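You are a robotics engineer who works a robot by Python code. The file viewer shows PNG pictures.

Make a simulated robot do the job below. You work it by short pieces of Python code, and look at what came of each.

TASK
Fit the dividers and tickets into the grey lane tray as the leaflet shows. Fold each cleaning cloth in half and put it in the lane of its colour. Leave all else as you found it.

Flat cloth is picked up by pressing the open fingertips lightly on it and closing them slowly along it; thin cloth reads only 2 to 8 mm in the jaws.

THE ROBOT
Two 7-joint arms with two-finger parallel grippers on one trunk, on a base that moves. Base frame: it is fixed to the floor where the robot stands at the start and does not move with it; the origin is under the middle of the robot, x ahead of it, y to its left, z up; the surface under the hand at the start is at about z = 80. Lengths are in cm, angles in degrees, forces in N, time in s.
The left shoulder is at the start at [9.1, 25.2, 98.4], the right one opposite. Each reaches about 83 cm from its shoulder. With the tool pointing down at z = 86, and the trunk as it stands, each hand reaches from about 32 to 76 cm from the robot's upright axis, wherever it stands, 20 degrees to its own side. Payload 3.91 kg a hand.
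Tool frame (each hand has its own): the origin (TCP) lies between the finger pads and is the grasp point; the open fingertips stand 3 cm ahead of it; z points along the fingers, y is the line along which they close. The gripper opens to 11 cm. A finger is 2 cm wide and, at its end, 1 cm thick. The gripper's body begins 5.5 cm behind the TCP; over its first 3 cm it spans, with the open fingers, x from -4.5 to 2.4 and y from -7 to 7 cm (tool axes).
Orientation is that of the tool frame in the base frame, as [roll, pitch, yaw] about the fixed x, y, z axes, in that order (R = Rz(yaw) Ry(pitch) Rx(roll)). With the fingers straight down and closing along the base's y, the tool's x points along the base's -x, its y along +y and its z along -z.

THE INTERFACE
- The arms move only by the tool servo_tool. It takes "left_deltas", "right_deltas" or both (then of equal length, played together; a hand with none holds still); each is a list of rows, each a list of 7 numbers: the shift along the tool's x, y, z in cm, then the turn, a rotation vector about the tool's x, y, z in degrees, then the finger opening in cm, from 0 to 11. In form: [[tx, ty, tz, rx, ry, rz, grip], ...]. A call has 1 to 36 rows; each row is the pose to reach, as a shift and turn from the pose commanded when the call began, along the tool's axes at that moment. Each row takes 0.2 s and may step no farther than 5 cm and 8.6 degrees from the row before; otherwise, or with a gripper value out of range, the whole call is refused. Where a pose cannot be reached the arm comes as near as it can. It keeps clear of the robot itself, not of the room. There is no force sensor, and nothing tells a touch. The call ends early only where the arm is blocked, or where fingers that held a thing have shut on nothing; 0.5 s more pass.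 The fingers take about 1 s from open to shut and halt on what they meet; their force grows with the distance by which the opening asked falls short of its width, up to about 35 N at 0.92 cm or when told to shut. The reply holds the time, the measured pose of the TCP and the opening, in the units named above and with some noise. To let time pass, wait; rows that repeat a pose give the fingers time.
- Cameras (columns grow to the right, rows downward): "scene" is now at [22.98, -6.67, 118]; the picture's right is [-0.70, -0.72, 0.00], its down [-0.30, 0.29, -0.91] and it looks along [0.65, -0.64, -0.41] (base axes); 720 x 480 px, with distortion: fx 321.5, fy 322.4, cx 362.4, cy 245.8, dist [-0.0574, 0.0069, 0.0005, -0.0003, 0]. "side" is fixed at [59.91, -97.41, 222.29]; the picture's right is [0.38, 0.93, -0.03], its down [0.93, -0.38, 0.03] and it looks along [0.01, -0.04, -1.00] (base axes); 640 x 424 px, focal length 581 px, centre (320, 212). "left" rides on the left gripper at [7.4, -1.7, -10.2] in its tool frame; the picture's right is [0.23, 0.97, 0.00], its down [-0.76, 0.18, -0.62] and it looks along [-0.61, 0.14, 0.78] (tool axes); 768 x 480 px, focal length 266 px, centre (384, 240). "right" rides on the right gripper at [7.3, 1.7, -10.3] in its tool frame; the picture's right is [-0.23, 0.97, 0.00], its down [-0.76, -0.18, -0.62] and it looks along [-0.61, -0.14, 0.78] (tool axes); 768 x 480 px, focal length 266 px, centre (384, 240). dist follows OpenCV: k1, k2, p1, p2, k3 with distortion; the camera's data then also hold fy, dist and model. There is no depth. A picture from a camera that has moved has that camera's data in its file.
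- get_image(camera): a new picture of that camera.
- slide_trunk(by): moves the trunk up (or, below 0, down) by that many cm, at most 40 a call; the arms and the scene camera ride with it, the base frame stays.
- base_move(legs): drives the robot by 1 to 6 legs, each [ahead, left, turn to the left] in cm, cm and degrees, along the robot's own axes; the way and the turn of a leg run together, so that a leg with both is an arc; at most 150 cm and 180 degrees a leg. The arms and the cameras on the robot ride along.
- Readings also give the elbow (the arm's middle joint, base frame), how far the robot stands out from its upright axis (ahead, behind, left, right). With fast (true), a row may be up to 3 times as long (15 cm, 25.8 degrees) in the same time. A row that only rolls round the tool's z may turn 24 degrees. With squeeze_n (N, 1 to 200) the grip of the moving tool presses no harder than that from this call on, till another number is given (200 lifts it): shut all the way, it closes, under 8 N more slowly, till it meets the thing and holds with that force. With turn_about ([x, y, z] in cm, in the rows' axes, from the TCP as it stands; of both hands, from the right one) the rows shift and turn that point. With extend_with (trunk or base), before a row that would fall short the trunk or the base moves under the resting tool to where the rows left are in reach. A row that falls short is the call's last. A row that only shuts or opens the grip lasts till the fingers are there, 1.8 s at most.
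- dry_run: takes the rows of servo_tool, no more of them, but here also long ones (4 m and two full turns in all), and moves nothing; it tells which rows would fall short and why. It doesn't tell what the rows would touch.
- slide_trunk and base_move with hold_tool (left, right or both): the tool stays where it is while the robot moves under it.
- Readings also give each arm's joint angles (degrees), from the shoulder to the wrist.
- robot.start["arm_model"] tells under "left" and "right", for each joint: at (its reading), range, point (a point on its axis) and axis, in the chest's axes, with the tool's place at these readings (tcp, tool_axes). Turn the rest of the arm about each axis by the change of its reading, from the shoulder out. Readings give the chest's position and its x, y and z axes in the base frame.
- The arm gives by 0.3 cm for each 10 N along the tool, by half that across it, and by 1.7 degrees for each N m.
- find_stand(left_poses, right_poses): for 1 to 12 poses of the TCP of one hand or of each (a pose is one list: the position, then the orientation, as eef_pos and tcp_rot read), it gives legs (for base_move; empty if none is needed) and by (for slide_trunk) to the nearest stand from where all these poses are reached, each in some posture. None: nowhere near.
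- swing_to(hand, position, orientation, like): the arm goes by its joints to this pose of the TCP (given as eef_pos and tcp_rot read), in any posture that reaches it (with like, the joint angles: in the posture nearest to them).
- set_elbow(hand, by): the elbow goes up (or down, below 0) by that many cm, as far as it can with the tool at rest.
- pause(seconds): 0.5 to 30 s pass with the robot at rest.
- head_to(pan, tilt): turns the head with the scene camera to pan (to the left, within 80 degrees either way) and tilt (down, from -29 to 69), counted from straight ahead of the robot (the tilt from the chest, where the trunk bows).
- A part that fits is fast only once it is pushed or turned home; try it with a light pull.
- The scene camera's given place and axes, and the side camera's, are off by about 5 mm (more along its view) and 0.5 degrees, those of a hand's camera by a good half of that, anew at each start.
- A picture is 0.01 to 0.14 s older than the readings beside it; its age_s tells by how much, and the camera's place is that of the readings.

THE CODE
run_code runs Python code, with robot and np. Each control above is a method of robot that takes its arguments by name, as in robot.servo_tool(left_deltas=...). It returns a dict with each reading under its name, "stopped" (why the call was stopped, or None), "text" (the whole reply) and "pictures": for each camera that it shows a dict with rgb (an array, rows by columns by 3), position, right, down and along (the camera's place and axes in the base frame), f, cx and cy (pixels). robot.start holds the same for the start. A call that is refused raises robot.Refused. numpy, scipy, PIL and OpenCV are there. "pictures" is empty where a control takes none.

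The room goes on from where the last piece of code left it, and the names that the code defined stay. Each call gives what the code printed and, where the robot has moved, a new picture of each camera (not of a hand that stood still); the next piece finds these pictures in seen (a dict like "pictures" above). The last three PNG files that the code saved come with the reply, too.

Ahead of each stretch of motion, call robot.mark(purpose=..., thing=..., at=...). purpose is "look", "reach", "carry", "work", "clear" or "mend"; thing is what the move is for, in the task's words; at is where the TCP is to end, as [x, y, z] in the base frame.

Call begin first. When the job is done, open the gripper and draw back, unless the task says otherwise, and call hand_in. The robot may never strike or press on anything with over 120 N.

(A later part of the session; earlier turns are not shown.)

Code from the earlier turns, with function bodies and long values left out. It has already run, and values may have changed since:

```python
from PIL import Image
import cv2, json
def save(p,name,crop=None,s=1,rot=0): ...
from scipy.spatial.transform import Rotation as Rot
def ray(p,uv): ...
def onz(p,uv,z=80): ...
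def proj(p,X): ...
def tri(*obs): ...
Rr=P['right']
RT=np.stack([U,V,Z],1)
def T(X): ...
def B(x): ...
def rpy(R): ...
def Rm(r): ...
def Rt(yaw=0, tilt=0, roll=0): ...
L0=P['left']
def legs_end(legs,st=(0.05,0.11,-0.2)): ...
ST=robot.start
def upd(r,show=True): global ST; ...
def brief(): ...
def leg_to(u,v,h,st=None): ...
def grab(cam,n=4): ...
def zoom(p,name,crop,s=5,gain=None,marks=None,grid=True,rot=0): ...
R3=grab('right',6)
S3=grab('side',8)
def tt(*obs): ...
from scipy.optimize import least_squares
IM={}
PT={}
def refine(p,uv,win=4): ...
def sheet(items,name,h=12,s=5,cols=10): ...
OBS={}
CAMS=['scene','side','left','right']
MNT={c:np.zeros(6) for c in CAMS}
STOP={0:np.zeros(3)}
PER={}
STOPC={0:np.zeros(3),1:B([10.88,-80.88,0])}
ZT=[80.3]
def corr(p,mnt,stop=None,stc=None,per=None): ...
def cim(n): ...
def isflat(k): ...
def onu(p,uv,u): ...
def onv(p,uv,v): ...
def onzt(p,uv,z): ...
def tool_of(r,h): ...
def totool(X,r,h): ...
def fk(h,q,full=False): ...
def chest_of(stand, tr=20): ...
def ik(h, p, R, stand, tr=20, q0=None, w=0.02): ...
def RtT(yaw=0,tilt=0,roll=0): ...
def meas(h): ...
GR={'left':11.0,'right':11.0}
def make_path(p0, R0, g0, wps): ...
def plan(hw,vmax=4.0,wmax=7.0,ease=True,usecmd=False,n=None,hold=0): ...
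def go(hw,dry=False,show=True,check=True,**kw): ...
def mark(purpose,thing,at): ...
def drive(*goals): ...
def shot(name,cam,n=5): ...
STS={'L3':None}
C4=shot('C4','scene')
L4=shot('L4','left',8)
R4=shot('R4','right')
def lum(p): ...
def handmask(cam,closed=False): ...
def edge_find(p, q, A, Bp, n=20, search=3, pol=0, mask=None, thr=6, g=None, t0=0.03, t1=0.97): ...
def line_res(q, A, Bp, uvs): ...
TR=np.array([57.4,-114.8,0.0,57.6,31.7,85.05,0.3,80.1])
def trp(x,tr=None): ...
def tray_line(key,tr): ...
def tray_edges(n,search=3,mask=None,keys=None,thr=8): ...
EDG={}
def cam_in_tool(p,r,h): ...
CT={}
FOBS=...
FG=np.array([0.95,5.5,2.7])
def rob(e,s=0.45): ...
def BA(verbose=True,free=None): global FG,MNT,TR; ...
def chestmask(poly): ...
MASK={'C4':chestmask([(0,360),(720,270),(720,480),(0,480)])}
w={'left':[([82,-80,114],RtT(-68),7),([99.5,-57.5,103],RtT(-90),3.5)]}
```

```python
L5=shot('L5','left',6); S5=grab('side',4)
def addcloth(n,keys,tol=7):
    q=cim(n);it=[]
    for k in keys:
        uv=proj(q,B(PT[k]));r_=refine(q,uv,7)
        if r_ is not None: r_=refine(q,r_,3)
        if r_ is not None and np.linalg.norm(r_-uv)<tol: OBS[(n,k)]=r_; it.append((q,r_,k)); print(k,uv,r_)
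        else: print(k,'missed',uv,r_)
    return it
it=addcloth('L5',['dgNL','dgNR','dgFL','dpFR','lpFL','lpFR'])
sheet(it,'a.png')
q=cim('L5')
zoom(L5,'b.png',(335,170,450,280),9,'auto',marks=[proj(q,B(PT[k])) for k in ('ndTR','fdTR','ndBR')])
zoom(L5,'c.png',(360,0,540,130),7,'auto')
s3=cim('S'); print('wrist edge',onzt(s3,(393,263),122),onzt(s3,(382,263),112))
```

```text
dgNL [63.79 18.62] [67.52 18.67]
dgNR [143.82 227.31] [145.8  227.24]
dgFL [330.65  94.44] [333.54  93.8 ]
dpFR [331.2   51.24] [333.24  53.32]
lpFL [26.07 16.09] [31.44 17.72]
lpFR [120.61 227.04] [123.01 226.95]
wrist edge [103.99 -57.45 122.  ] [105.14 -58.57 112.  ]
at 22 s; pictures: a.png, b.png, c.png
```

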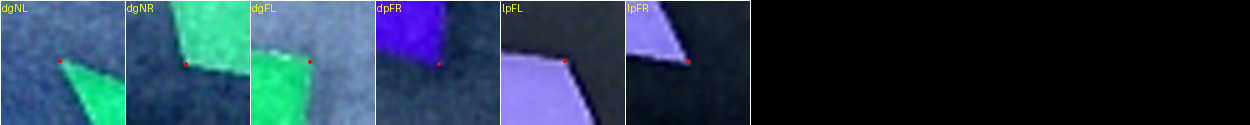

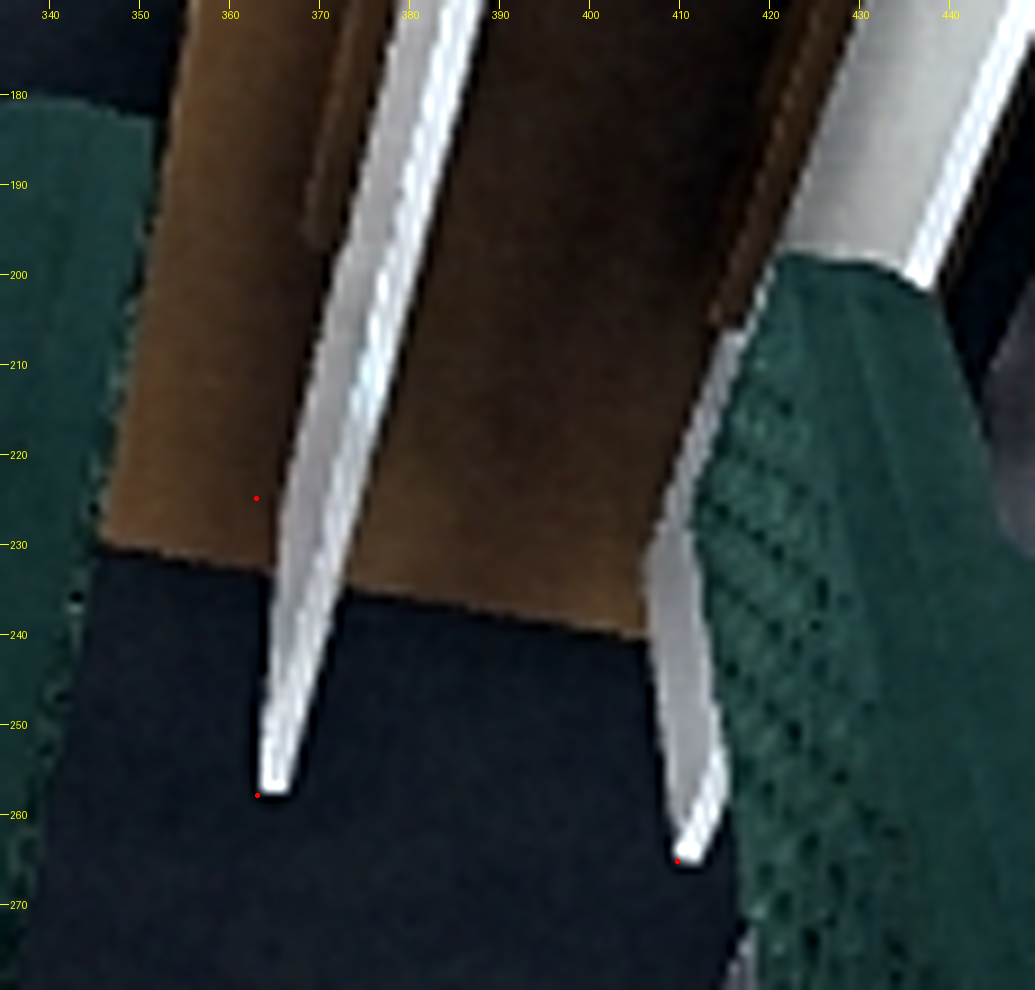

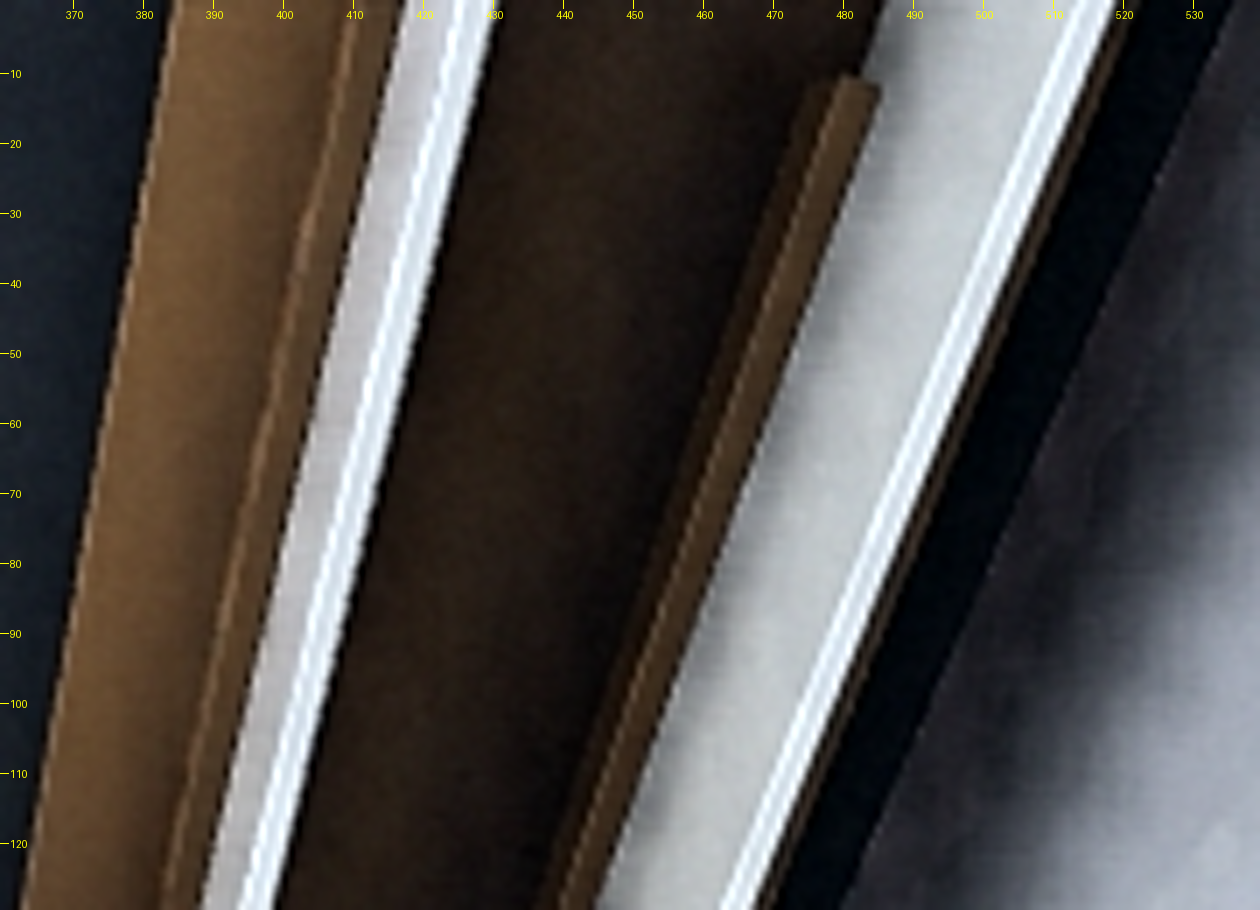

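```python
OBS[('L5','ndTR')]=np.array([365.0,257.6]);OBS[('L5','fdTR')]=np.array([410.9,265.3])
BA(False)
def camR(q):
    R=np.stack([q['right'],q['down'],q['along']],1);u_,_,vt=np.linalg.svd(R);return u_@vt
def true_tool(n,q=None):
    h=IM[n][1];q=cim(n) if q is None else q;ct=corr(CT[h],MNT[h])
    R=camR(q)@camR(ct).T; p=q['position']-R@ct['position']
    return T(p),RT.T@R
def told_tool(n):
    h=IM[n][1];q=IM[n][0];ct=CT[h]
    R=camR(q)@camR(ct).T; p=q['position']-R@ct['position']
    return T(p),RT.T@R
def rv(R): return np.degrees(Rot.from_matrix(R).as_rotvec())
def offs(n):
    p,R=true_tool(n);p2,R2=told_tool(n);return p-p2,R@R2.T
for n in ('L3','L4','L5'): d,Q=offs(n);print(n,'true-told',d,rv(Q),told_tool(n)[0])
print(meas('left')[0],rv(meas('left')[1]@told_tool('L5')[1].T))
for k in ('ndTL','ndTR','fdTL','fdTR'): print(k,PT[k])
q=cim('L5');print(onzt(q,(426.8,0),88.1),onzt(q,(396,130),88.1),onzt(q,(365,257.6),88.1),'far',onzt(q,(515.5,0),88.1),onzt(q,(464.7,130),88.1),onzt(q,(410.9,265.3),88.1))
print(PER['L5'],MNT,TR,FG)
```

```text
L3 true-told [-0.32  0.19  0.24] [ 0.13 -0.04 -0.1 ] [ 60.71 -80.58 118.21]
L4 true-told [-0.29  0.03  0.29] [ 0.17 -0.06 -0.02] [  67.69 -114.93  118.21]
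L5 true-told [-0.38 -0.04  0.08] [ 0.06  0.07 -0.06] [ 99.65 -57.38 102.94]
[ 99.55 -57.45 102.93] [-0.02 -0.11 -0.02]
ndTL [100.22 -41.45  88.09]
ndTR [100.38 -72.4   88.04]
fdTL [106.3  -41.45  88.17]
fdTR [106.36 -72.37  88.03]
[100.15 -47.88  88.1 ] [100.27 -56.71  88.1 ] [100.38 -72.33  88.1 ] far [106.12 -46.5   88.1 ] [106.23 -55.32  88.1 ] [106.32 -72.32  88.1 ]
[ 0.08  0.04 -0.01 -0.08  0.03  0.09] {'scene': array([-0.4 , -0.11, -0.12, -0.05,  0.41, -0.87]), 'side': array([ 0.08, -0.  , -0.03, -0.08, -0.04,  0.31]), 'left': array([ 0.17,  0.08,  0.15,  0.03, -0.27,  0.39]), 'right': array([ 0.03,  0.01, -0.36,  0.03,  0.06, -0.45])} [  57.14 -114.99    0.13   57.69   31.96   84.86    0.36   80.01] [0.95 5.48 2.72]
at 22 s; pictures: none, as the robot has not moved
```

```python
OFF={'left':(np.zeros(3),np.eye(3)),'right':(np.zeros(3),np.eye(3))}
def setoff(n):
    h=IM[n][1];p,R=true_tool(n);r_=STS[n];pm,Rm_=T(r_[h+'_eef_pos']),RT.T@Rm(r_[h+'_tcp_rot'])
    OFF[h]=(p-pm,R@Rm_.T);print(h,'off',OFF[h][0],rv(OFF[h][1]))
def W(h,p,R,g=None):
    d,Q=OFF[h];return (None if p is None else np.array(p,float)-d,None if R is None else Q.T@R,g)
def cur(h):
    d,Q=OFF[h];p,R=meas(h);return p+d,Q@R
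setoff('L5')
Rg=RtT(-89.6)
go({'left':[W('left',[100.27,-56.92,93],Rg,3),W('left',[100.27,-56.92,87.6],Rg,2.6)]},vmax=3.5)
L6=shot('L6','left',6)
q=cim('L5')
zoom(L6,'a.png',(250,0,560,330),4,'auto')
```

```text
left off [-0.29  0.03  0.09] [ 0.08  0.18 -0.04]
t 23.6 stopped None base uvh [ 27.45 -84.9  -36.6 ] chest [ 30.26 -86.68 119.23] out [48.0, 28.0, 73.0, 61.0] trunk [-44.4, 7.1]
  left [100.5  -57.08  87.5 ] z [ 0.  0. -1.] y [1. 0. 0.] w 2.5 q [93.0, 79.8, -89.4, 69.6, 93.2, -72.3, -63.6] elb [ 72.9  -46.86 115.7 ]
  right [  24.43 -144.2   127.87] z [ 0.01 -0.01 -1.  ] y [0.6 0.8 0. ] w 11.0 q [34.3, 121.1, 10.1, 97.9, 124.9, -106.4, 12.6] elb [  -1.01 -129.98  136.31]
   left 7 rows; err [-0.05 -0.13 -0.01] [ 0.08  0.18 -0.24]
at 24 s; pictures: scene, left, side, a.png
```

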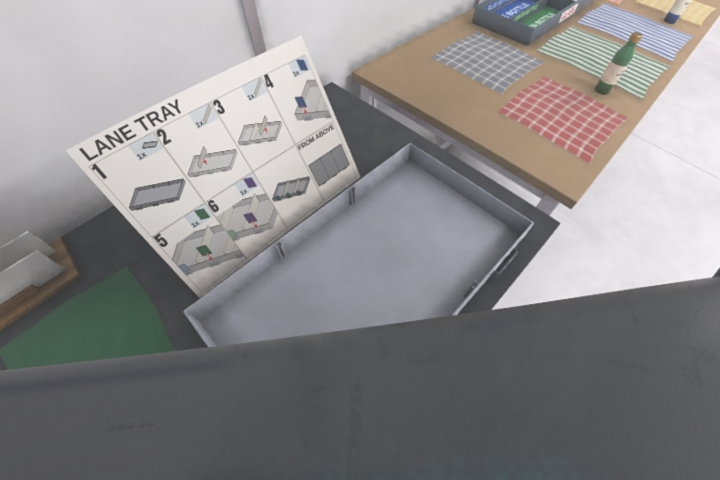

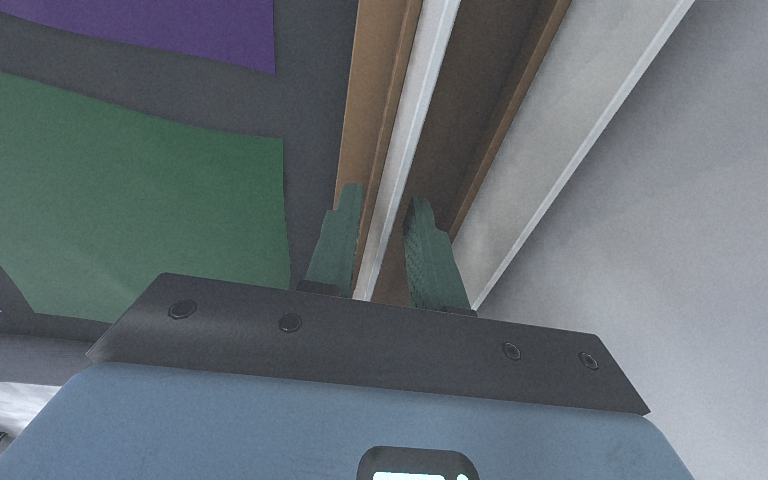

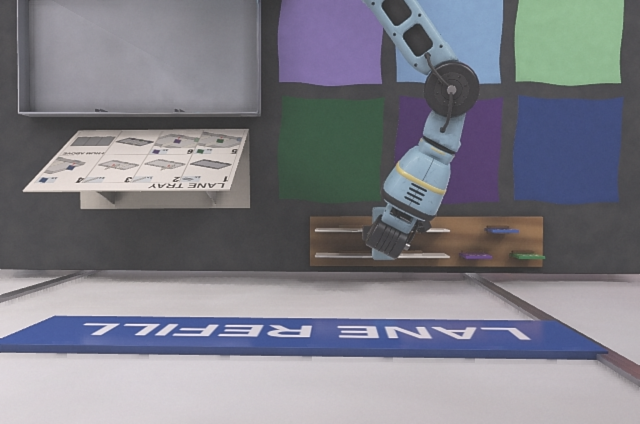

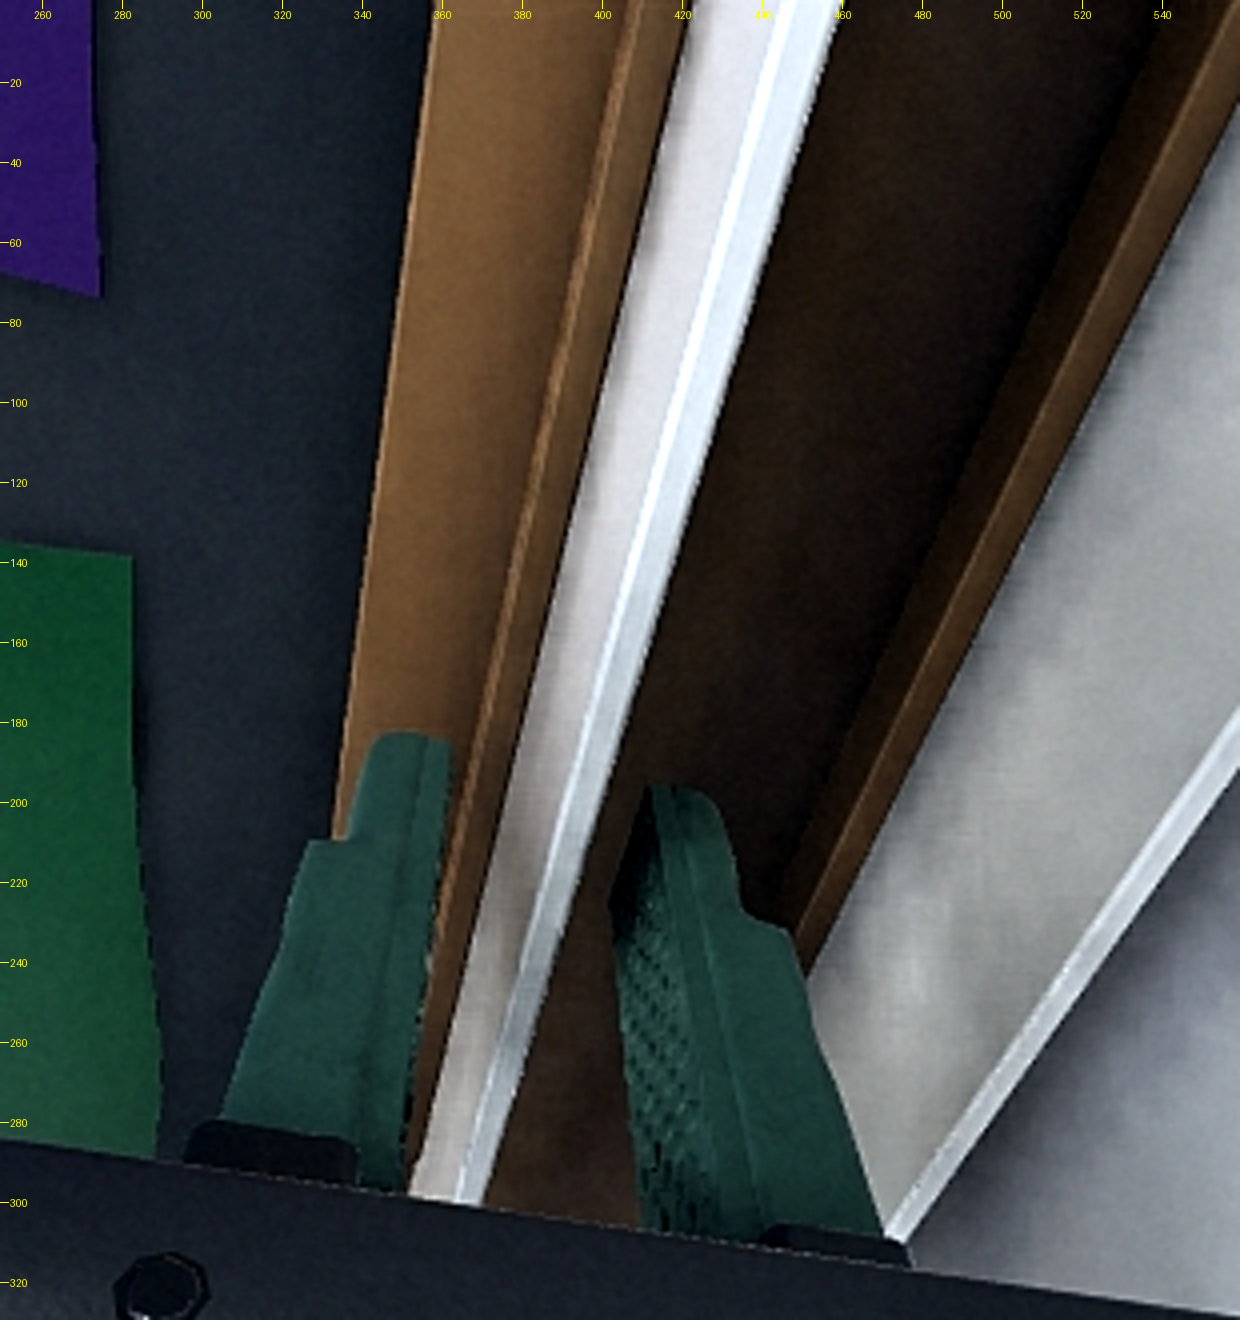

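```python
PER['L6']=PER['L5'].copy()
it=addcloth('L6',['dgNR','dgFL','dpFR'])
BA(False); setoff('L6'); print(true_tool('L6')[0],rv(true_tool('L6')[1]@RtT(-90).T))
q=cim('L6')
for uv in [(452.5,0),(412.5,140),(366.5,299)]: print(onzt(q,uv,88.06))
for uv in [(688,0),(556,189),(473,309)]: print('far',onzt(q,uv,88.1))
for k in ('ndTL','ndTR','fdTL','fdTR'): print(k,PT[k])
print(proj(corr(CT['left'],MNT['left']),[[.95,-1.25,2.72],[.95,1.25,2.72]]))
```

```text
dgNR [ 34.6  313.15] [ 34.87 312.35]
dgFL [282.17 142.76] [282.24 138.71]
dpFR [274.22  75.02] [274.2   73.49]
left off [-0.2  -0.11  0.15] [ 0.    0.06 -0.1 ]
[100.3  -57.19  87.65] [0.   0.06 0.1 ]
[100.27 -48.9   88.06]
[100.29 -52.59  88.06]
[100.32 -61.28  88.06]
far [106.25 -47.52  88.1 ]
far [106.25 -53.12  88.1 ]
far [106.29 -60.75  88.1 ]
ndTL [100.28 -41.47  88.04]
ndTR [100.43 -72.43  87.99]
fdTL [106.36 -41.46  88.11]
fdTR [106.41 -72.41  87.98]
[[363.46 185.13]
 [410.24 194.74]]
at 24 s; pictures: none, as the robot has not moved
```

```python
def grip(h,g,hold=0,**kw):
    r=robot.servo_tool(**{h+'_deltas':[[0,0,0,0,0,0,g]]*(1+hold)},**kw);GR[h]=g;upd(r);return r
grip('left',0)
L7=shot('L7','left',4);PER['L7']=PER['L6'].copy()
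addcloth('L7',['dgNR','dgFL','dpFR']);BA(False);setoff('L7')
pg,Rg_=true_tool('L7');print('grip pose',pg,rv(Rg_@RtT(-90).T))
mark('carry','divider',[57.1,-105.4,86.8])
p,R=meas('left')
go({'left':[(p+[0,0,2.5],None,0),(p+[0,0,7],None,0)]},vmax=2.0)
```

```text
t 24.4 stopped None base uvh [ 27.45 -84.9  -36.6 ] chest [ 30.26 -86.68 119.23] out [48.0, 28.0, 73.0, 61.0] trunk [-44.4, 7.1]
  left [100.5  -57.07  87.5 ] z [ 0.  0. -1.] y [1. 0. 0.] w 0.34 q [93.0, 79.8, -89.4, 69.6, 93.2, -72.3, -63.6] elb [ 72.9  -46.86 115.7 ]
  right [  24.42 -144.21  127.87] z [ 0.01 -0.01 -1.  ] y [0.6 0.8 0. ] w 11.0 q [34.3, 121.1, 10.1, 97.9, 124.9, -106.4, 12.6] elb [  -1.01 -129.98  136.31]
dgNR [ 35.11 312.07] [ 34.98 312.22]
dgFL [282.51 139.54] [282.37 138.88]
dpFR [274.55  73.25] [274.36  73.45]
left off [-0.18 -0.13  0.1 ] [-0.03  0.1  -0.08]
grip pose [100.32 -57.21  87.6 ] [-0.02  0.1   0.12]
t 25.9 stopped stopped in row 6 (left hand): the held thing left the tool; the commanded pose is now the measured one base uvh [ 27.45 -84.9  -36.6 ] chest [ 30.26 -86.68 119.23] out [48.0, 28.0, 73.0, 61.0] trunk [-44.4, 7.1]
  left [100.52 -57.05  94.52] z [ 0. -0. -1.] y [1. 0. 0.] w 0.0 q [98.6, 82.7, -83.8, 73.4, 90.4, -83.1, -62.5] elb [ 72.1  -45.7  117.19]
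  right [  24.43 -144.2   127.87] z [ 0.01 -0.01 -1.  ] y [0.6 0.8 0. ] w 11.0 q [34.3, 121.1, 10.1, 97.9, 124.9, -106.4, 12.6] elb [  -1.01 -129.98  136.31]
   left 6 rows; err [0.02 0.02 0.02] [-0.1 -0.  -0. ]
STOPPED stopped in row 6 (left hand): the held thing left the tool; the commanded pose is now the measured one
at 26 s; pictures: scene, left, side
```

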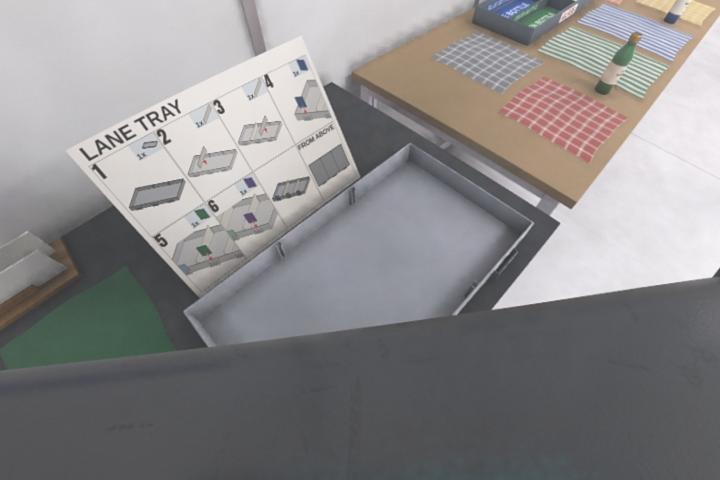

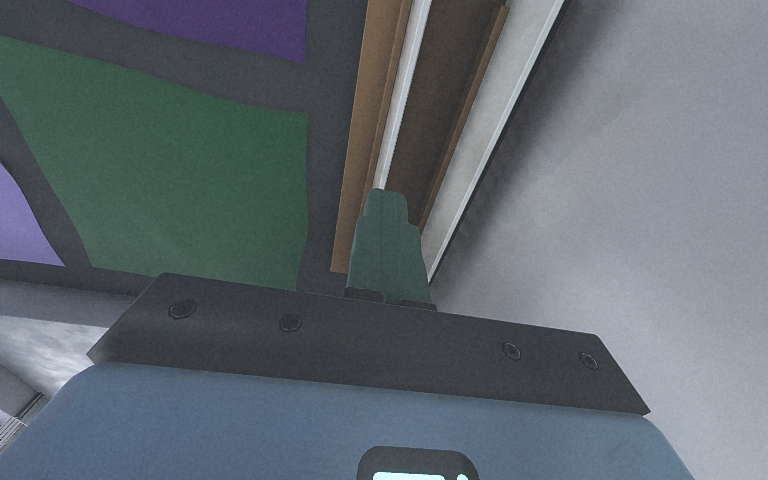

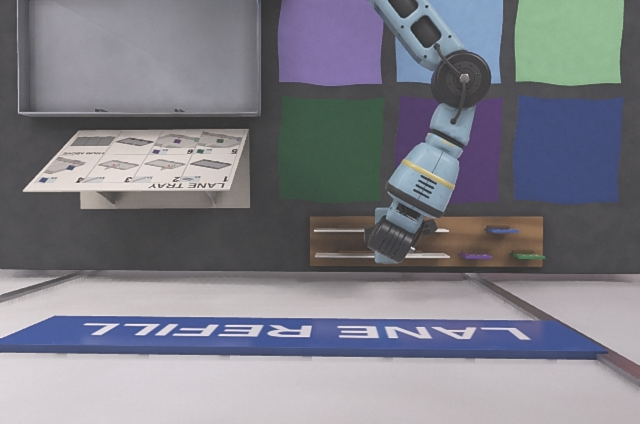

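```python
C8=grab('scene',5);S8=grab('side',6);L8=shot('L8','left',5)
print(ST['text'])
def pair(a,b,crop,s,name,vert=False):
    zoom(a,'t1.png',crop,s,'auto');zoom(b,'t2.png',crop,s,'auto')
    i1,i2=Image.open('t1.png'),Image.open('t2.png')
    im=Image.new('RGB',(i1.width,i1.height*2) if vert else (i1.width*2,i1.height));im.paste(i1,(0,0));im.paste(i2,(0,i1.height) if vert else (i1.width,0));im.save(name)
    import os;os.remove('t1.png');os.remove('t2.png')
pair(C4,C8,(0,215,95,335),7,'a.png')
pair(S3,S8,(300,205,555,275),5.5,'b.png',True)
pair(L7,L8,(300,0,520,320),3.2,'c.png')
```

```text
clock: 25.9
left_eef_pos: [70.88, -91.3, 94.52]
left_tcp_rot: [180.0, 0.1, 67.6]
left_width: 0.0
left_joint angles: [98.6, 82.7, -83.8, 73.4, 90.4, -83.1, -62.5]
left_elbow: [49.0, -69.9, 117.19]
right_eef_pos: [-32.86, -142.52, 127.87]
right_tcp_rot: [180.0, 0.5, 120.5]
right_width: 11.0
right_joint angles: [34.3, 121.1, 10.1, 97.9, 124.9, -106.4, 12.6]
right_elbow: [-50.88, -119.61, 136.31]
left joints allow a turn about the tool's z of: [110.0, -230.0]
trunk travel left (down, up): [-44.4, 7.1]
robot x, y, heading: [-7.29, -88.93, -59.2]
stands out: [48.0, 28.0, 73.0, 61.0]
chest position: [-5.37, -91.65, 119.23]
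chest axes: [[0.4733, -0.8003, -0.3679], [0.8607, 0.5091, 0.0], [0.1873, -0.3167, 0.9298]]
head pan, tilt: [-8.1, 57.9]
stopped in row 6 (left hand): the held thing left the tool; the commanded pose is now the measured one
at 26 s; pictures: a.png, b.png, c.png
```

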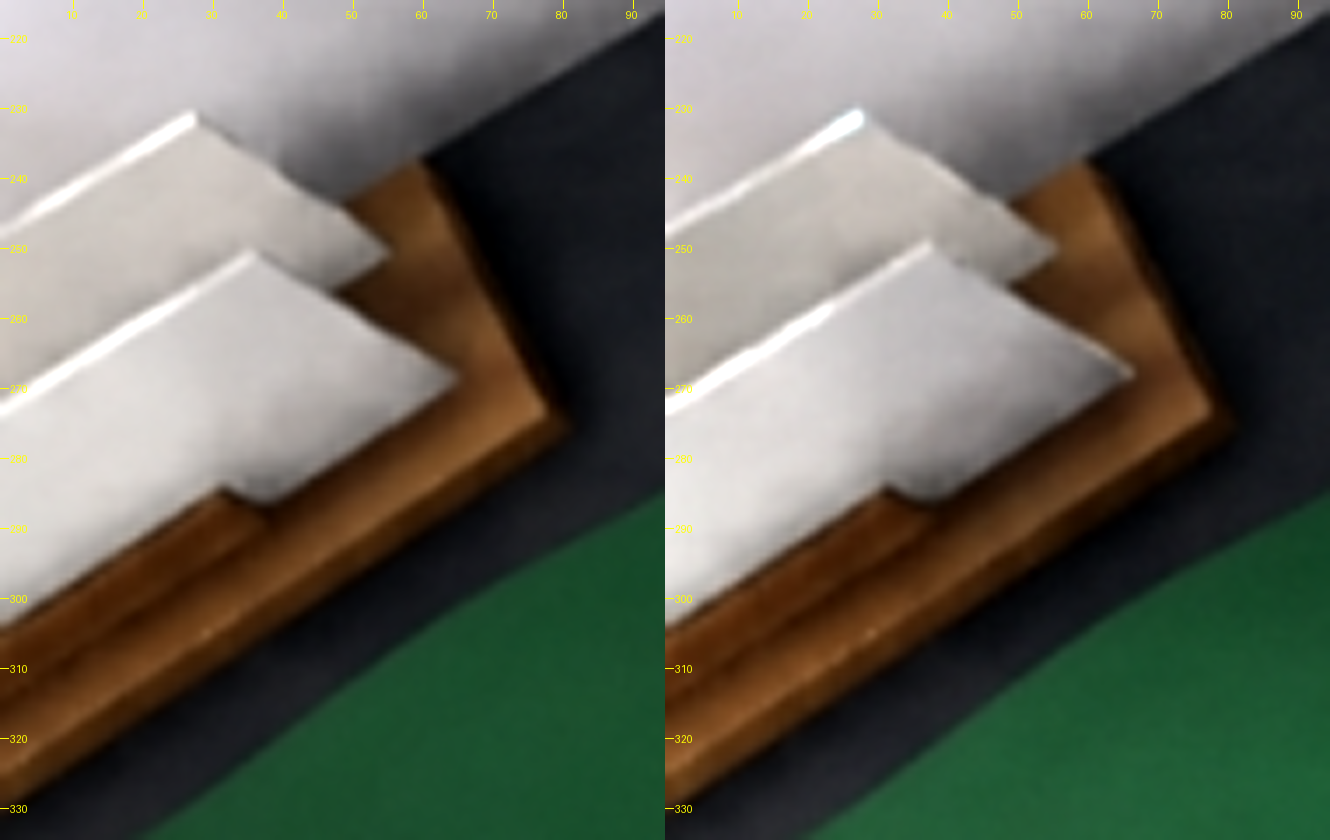

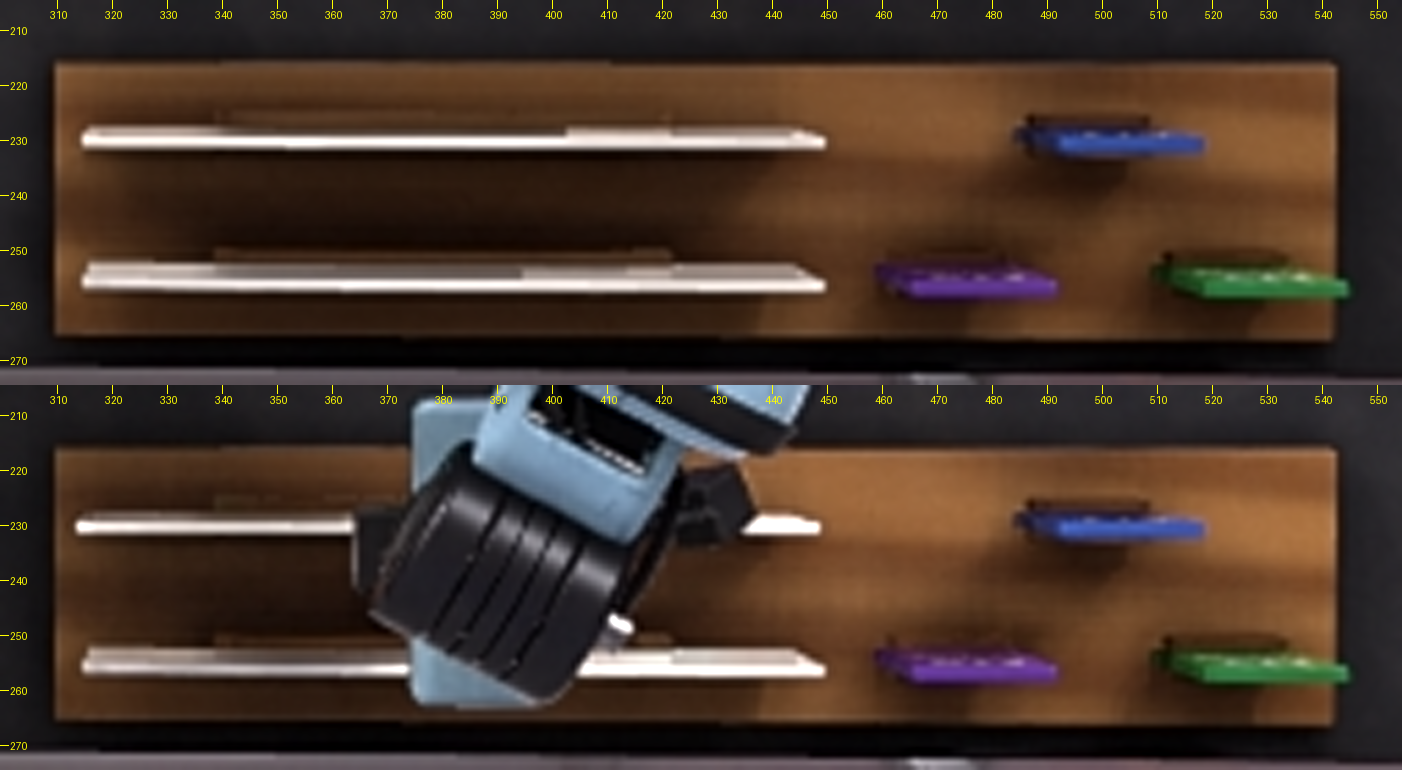

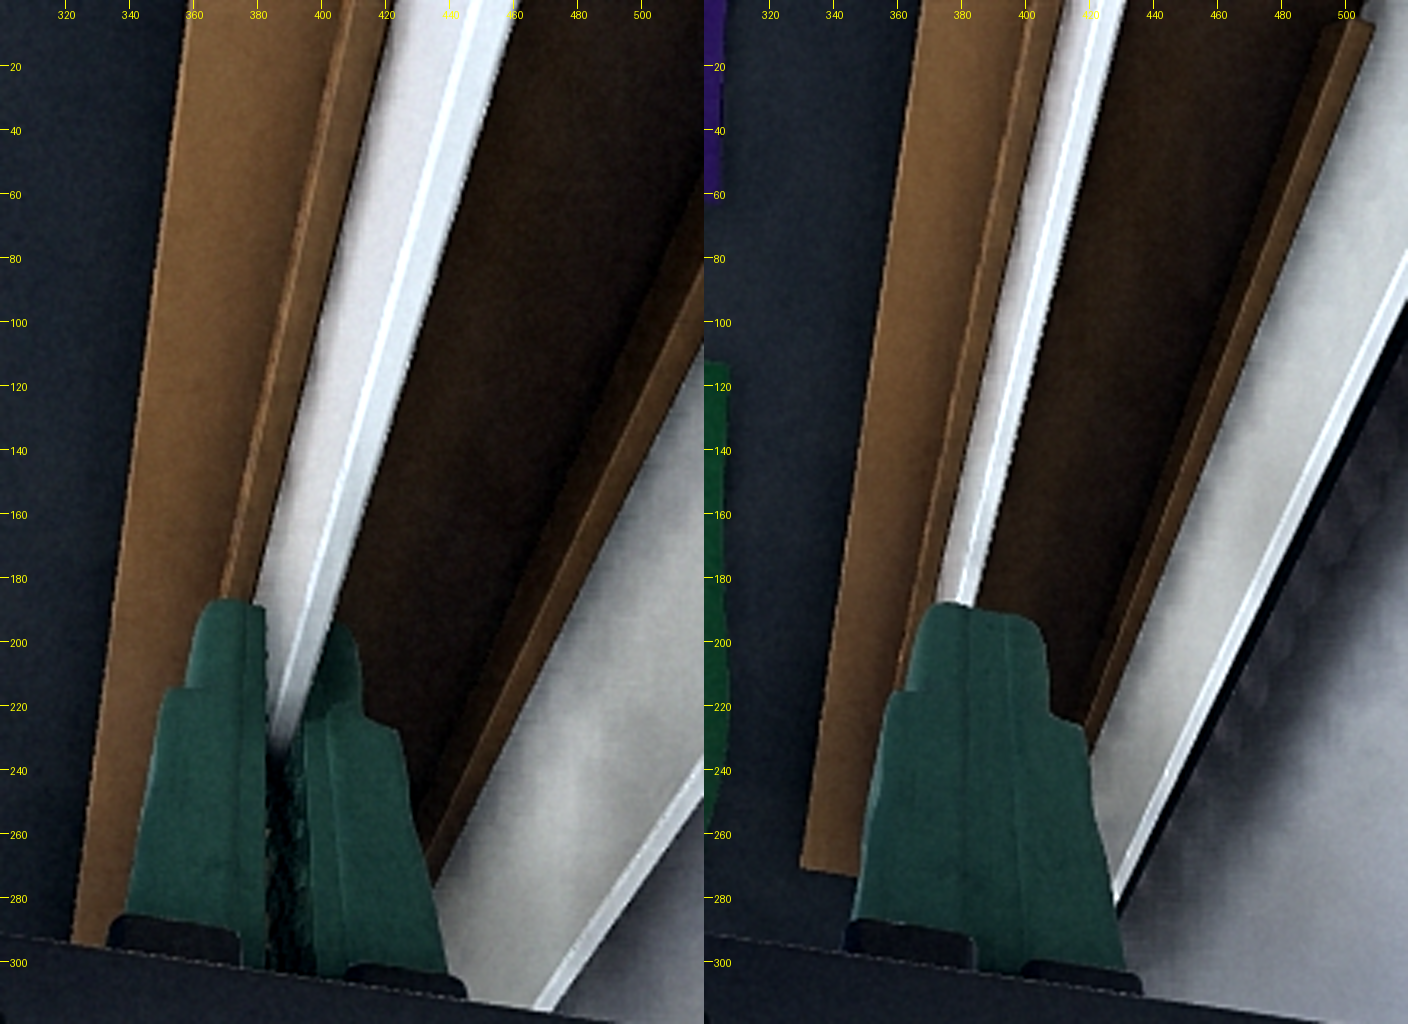

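```python
mark('mend','divider',[100.3,-57.2,87.2])
p,R=meas('left')
go({'left':[(p+[0,0,-1.2],None,2.2),(p+[0,0,-7.5],None,2.2)]},vmax=2.0)
r=robot.servo_tool(left_deltas=[[0,0,0,0,0,0,0]]*3+[[0,0,-0.3,0,0,0,0],[0,0,-0.65,0,0,0,0],[0,0,-1.0,0,0,0,0]]);GR['left']=0;upd(r)
L9=shot('L9','left',4);C9=grab('scene',4)
pair(C8,C9,(0,215,95,335),7,'a.png')
pair(L7,L9,(300,0,520,320),3.2,'c.png')
```

```text
t 27.4 stopped None base uvh [ 27.45 -84.9  -36.6 ] chest [ 30.26 -86.67 119.23] out [48.0, 28.0, 73.0, 61.0] trunk [-44.4, 7.1]
  left [100.5  -57.06  87.01] z [ 0.  0. -1.] y [1. 0. 0.] w 2.21 q [89.9, 79.5, -86.4, 69.2, 92.7, -72.1, -63.8] elb [ 72.91 -46.87 115.31]
  right [  24.42 -144.21  127.87] z [ 0.01 -0.01 -1.  ] y [0.6 0.8 0. ] w 11.0 q [34.3, 121.1, 10.1, 97.9, 124.9, -106.4, 12.6] elb [  -1.01 -129.98  136.31]
   left 6 rows; err [-0.02 -0.01 -0.01] [0.1 0.  0. ]
t 29.2 stopped None base uvh [ 27.45 -84.9  -36.6 ] chest [ 30.27 -86.67 119.23] out [48.0, 28.0, 73.0, 61.0] trunk [-44.4, 7.1]
  left [100.5  -57.05  87.99] z [-0. -0. -1.] y [ 1.  0. -0.] w 0.34 q [90.7, 80.1, -85.6, 70.0, 92.3, -73.6, -63.5] elb [ 72.73 -46.73 115.6 ]
  right [  24.43 -144.2   127.88] z [ 0.01 -0.01 -1.  ] y [0.6 0.8 0. ] w 11.0 q [34.3, 121.1, 10.1, 97.9, 124.9, -106.4, 12.6] elb [  -1.01 -129.98  136.31]
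at 29 s; pictures: scene, left, side, a.png, c.png
```

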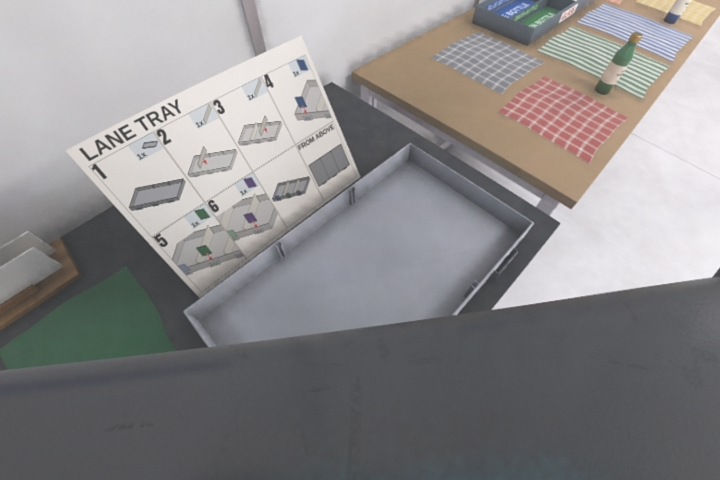

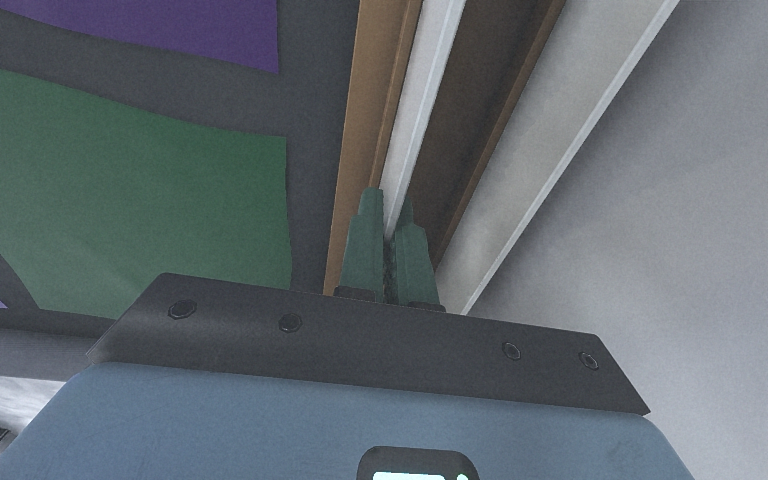

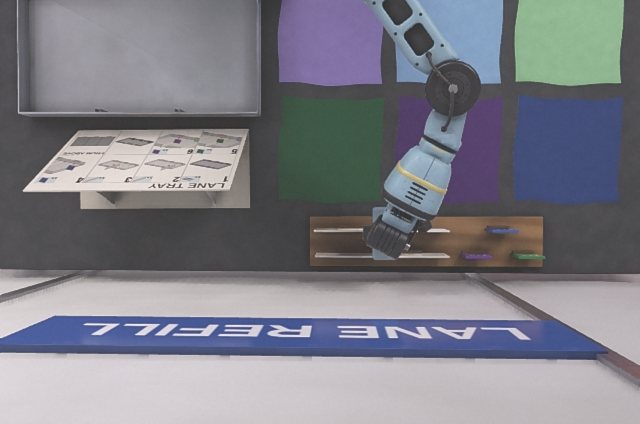

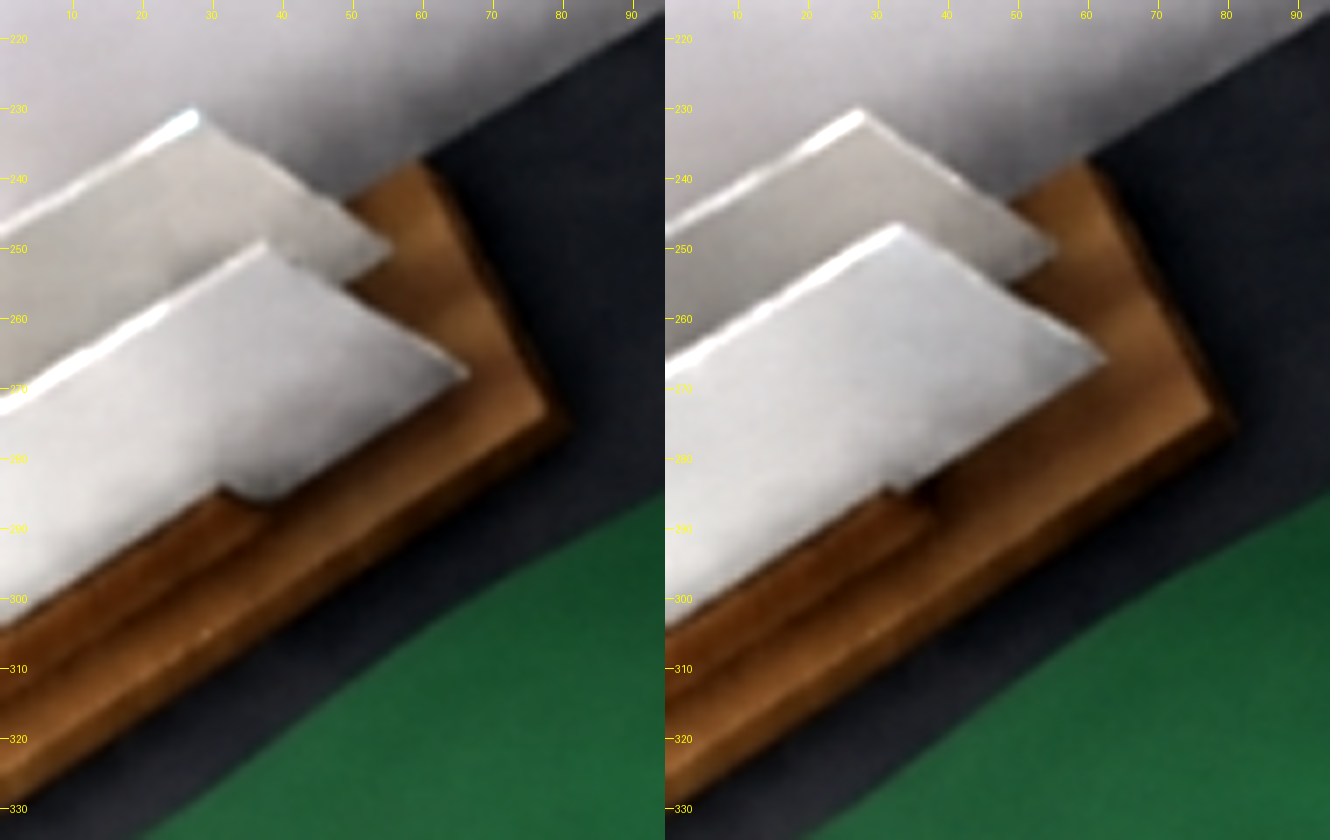

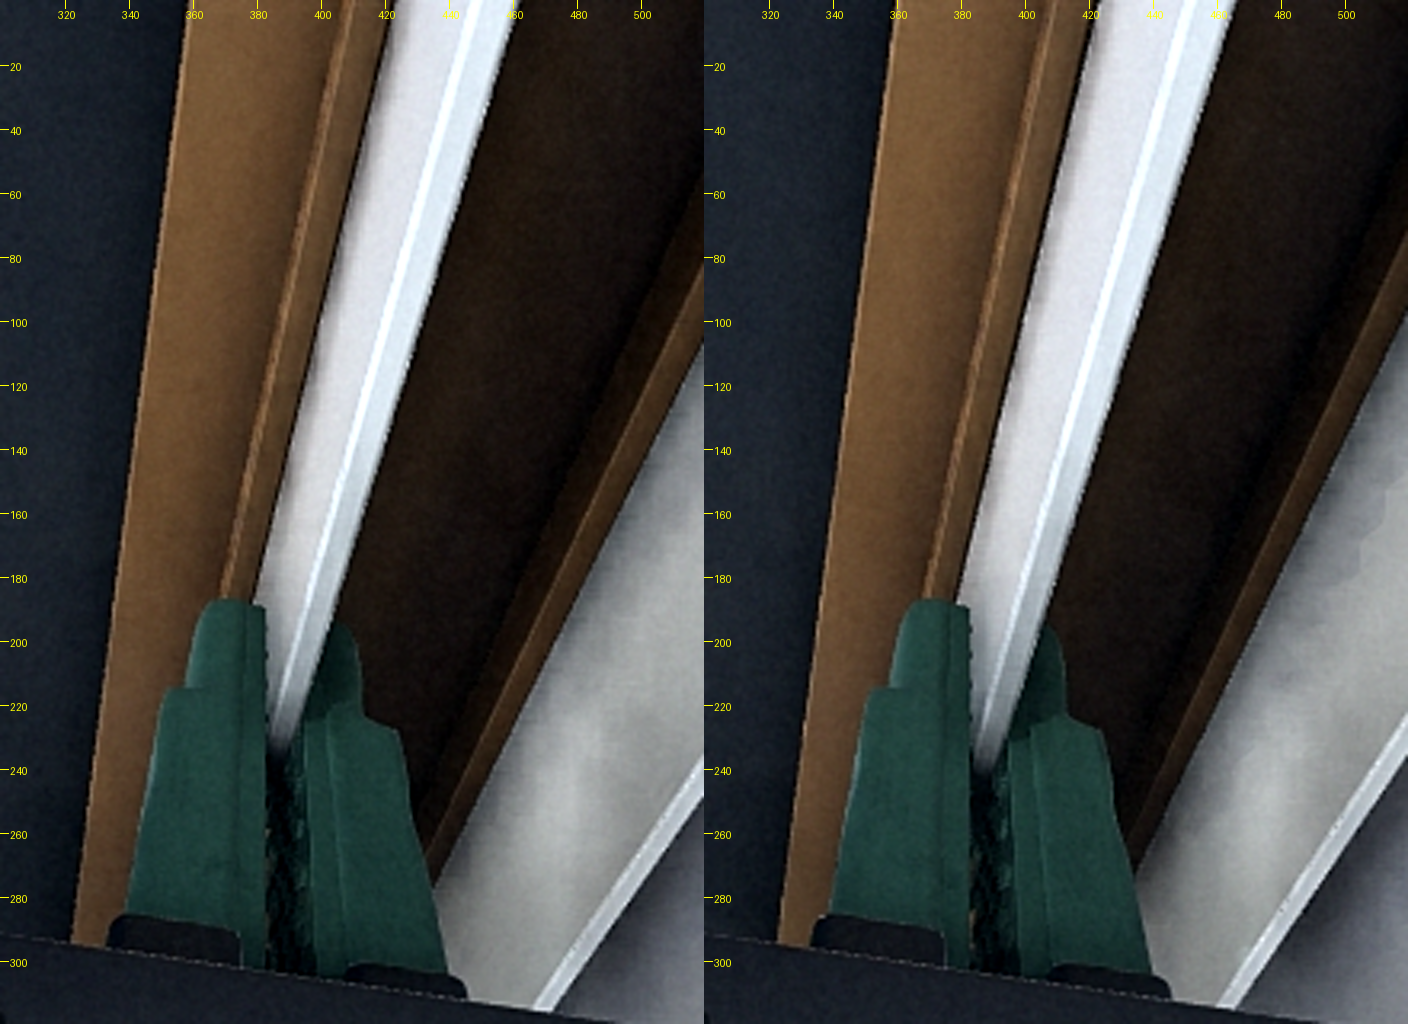

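```python
p,R=meas('left')
rows,_=plan({'left':[(p+[0,0,2.5],None,0),(p+[0,0,7],None,0)]},vmax=2.0)
for x in rows['left']: print(x)
print(GR)
r=robot.get_image(camera='left');print(r['text'])
import inspect
try: print(inspect.signature(robot.servo_tool), robot.servo_tool.__doc__)
except Exception as e: print(e)
```

```text
[4.392022689466771e-20, -0.0007070195926671493, -0.4050919756014502, -1.7314245471931394e-17, -9.400572271227416e-18, -7.196133508037365e-15, 0.0]
[1.756809075786693e-19, -0.002828078370668572, -1.6203679024057867, -1.7314245471931394e-17, -9.400572271227416e-18, -7.196133508037365e-15, 0.0]
[3.7947076036992655e-19, -0.00610864928064413, -3.499994669196507, -1.7314245471931394e-17, -9.400572271227416e-18, -7.196133508037365e-15, 0.0]
[5.832606131611838e-19, -0.009389220190619689, -5.379621435987227, -1.7314245471931394e-17, -9.400572271227416e-18, -7.196133508037365e-15, 0.0]
[7.150212938451854e-19, -0.011510278968621111, -6.5948973627915635, -1.7314245471931394e-17, -9.400572271227416e-18, -7.196133508037365e-15, 0.0]
[7.589415207398531e-19, -0.01221729856128826, -6.999989338393014, -1.7314245471931394e-17, -9.400572271227416e-18, -7.196133508037365e-15, 0.0]
{'left': 0, 'right': 11.0}
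taken
(**given) None
at 29 s; pictures: none, as the robot has not moved
```

```python
mark('carry','divider',[57.1,-105.4,86.3])
r=robot.servo_tool(left_deltas=[[0,0,-z,0,0,0,0] for z in (0.2,0.5,0.85,1.2,1.5)]);upd(r)
L10=shot('L10','left',4);C10=grab('scene',4)
pair(C9,C10,(0,215,95,335),7,'a.png')
pair(L9,L10,(300,0,520,320),3.2,'c.png')
```

```text
t 30.6 stopped None base uvh [ 27.45 -84.9  -36.6 ] chest [ 30.27 -86.67 119.23] out [48.0, 28.0, 73.0, 61.0] trunk [-44.4, 7.1]
  left [100.55 -57.05  89.52] z [ 0. -0. -1.] y [1. 0. 0.] w 0.34 q [91.9, 80.8, -84.5, 70.9, 91.7, -75.8, -63.3] elb [ 72.6  -46.36 115.99]
  right [  24.44 -144.2   127.87] z [ 0.01 -0.01 -1.  ] y [0.6 0.8 0. ] w 11.0 q [34.3, 121.1, 10.1, 97.9, 124.9, -106.4, 12.6] elb [  -1.01 -129.98  136.31]
at 31 s; pictures: scene, left, side, a.png, c.png
```

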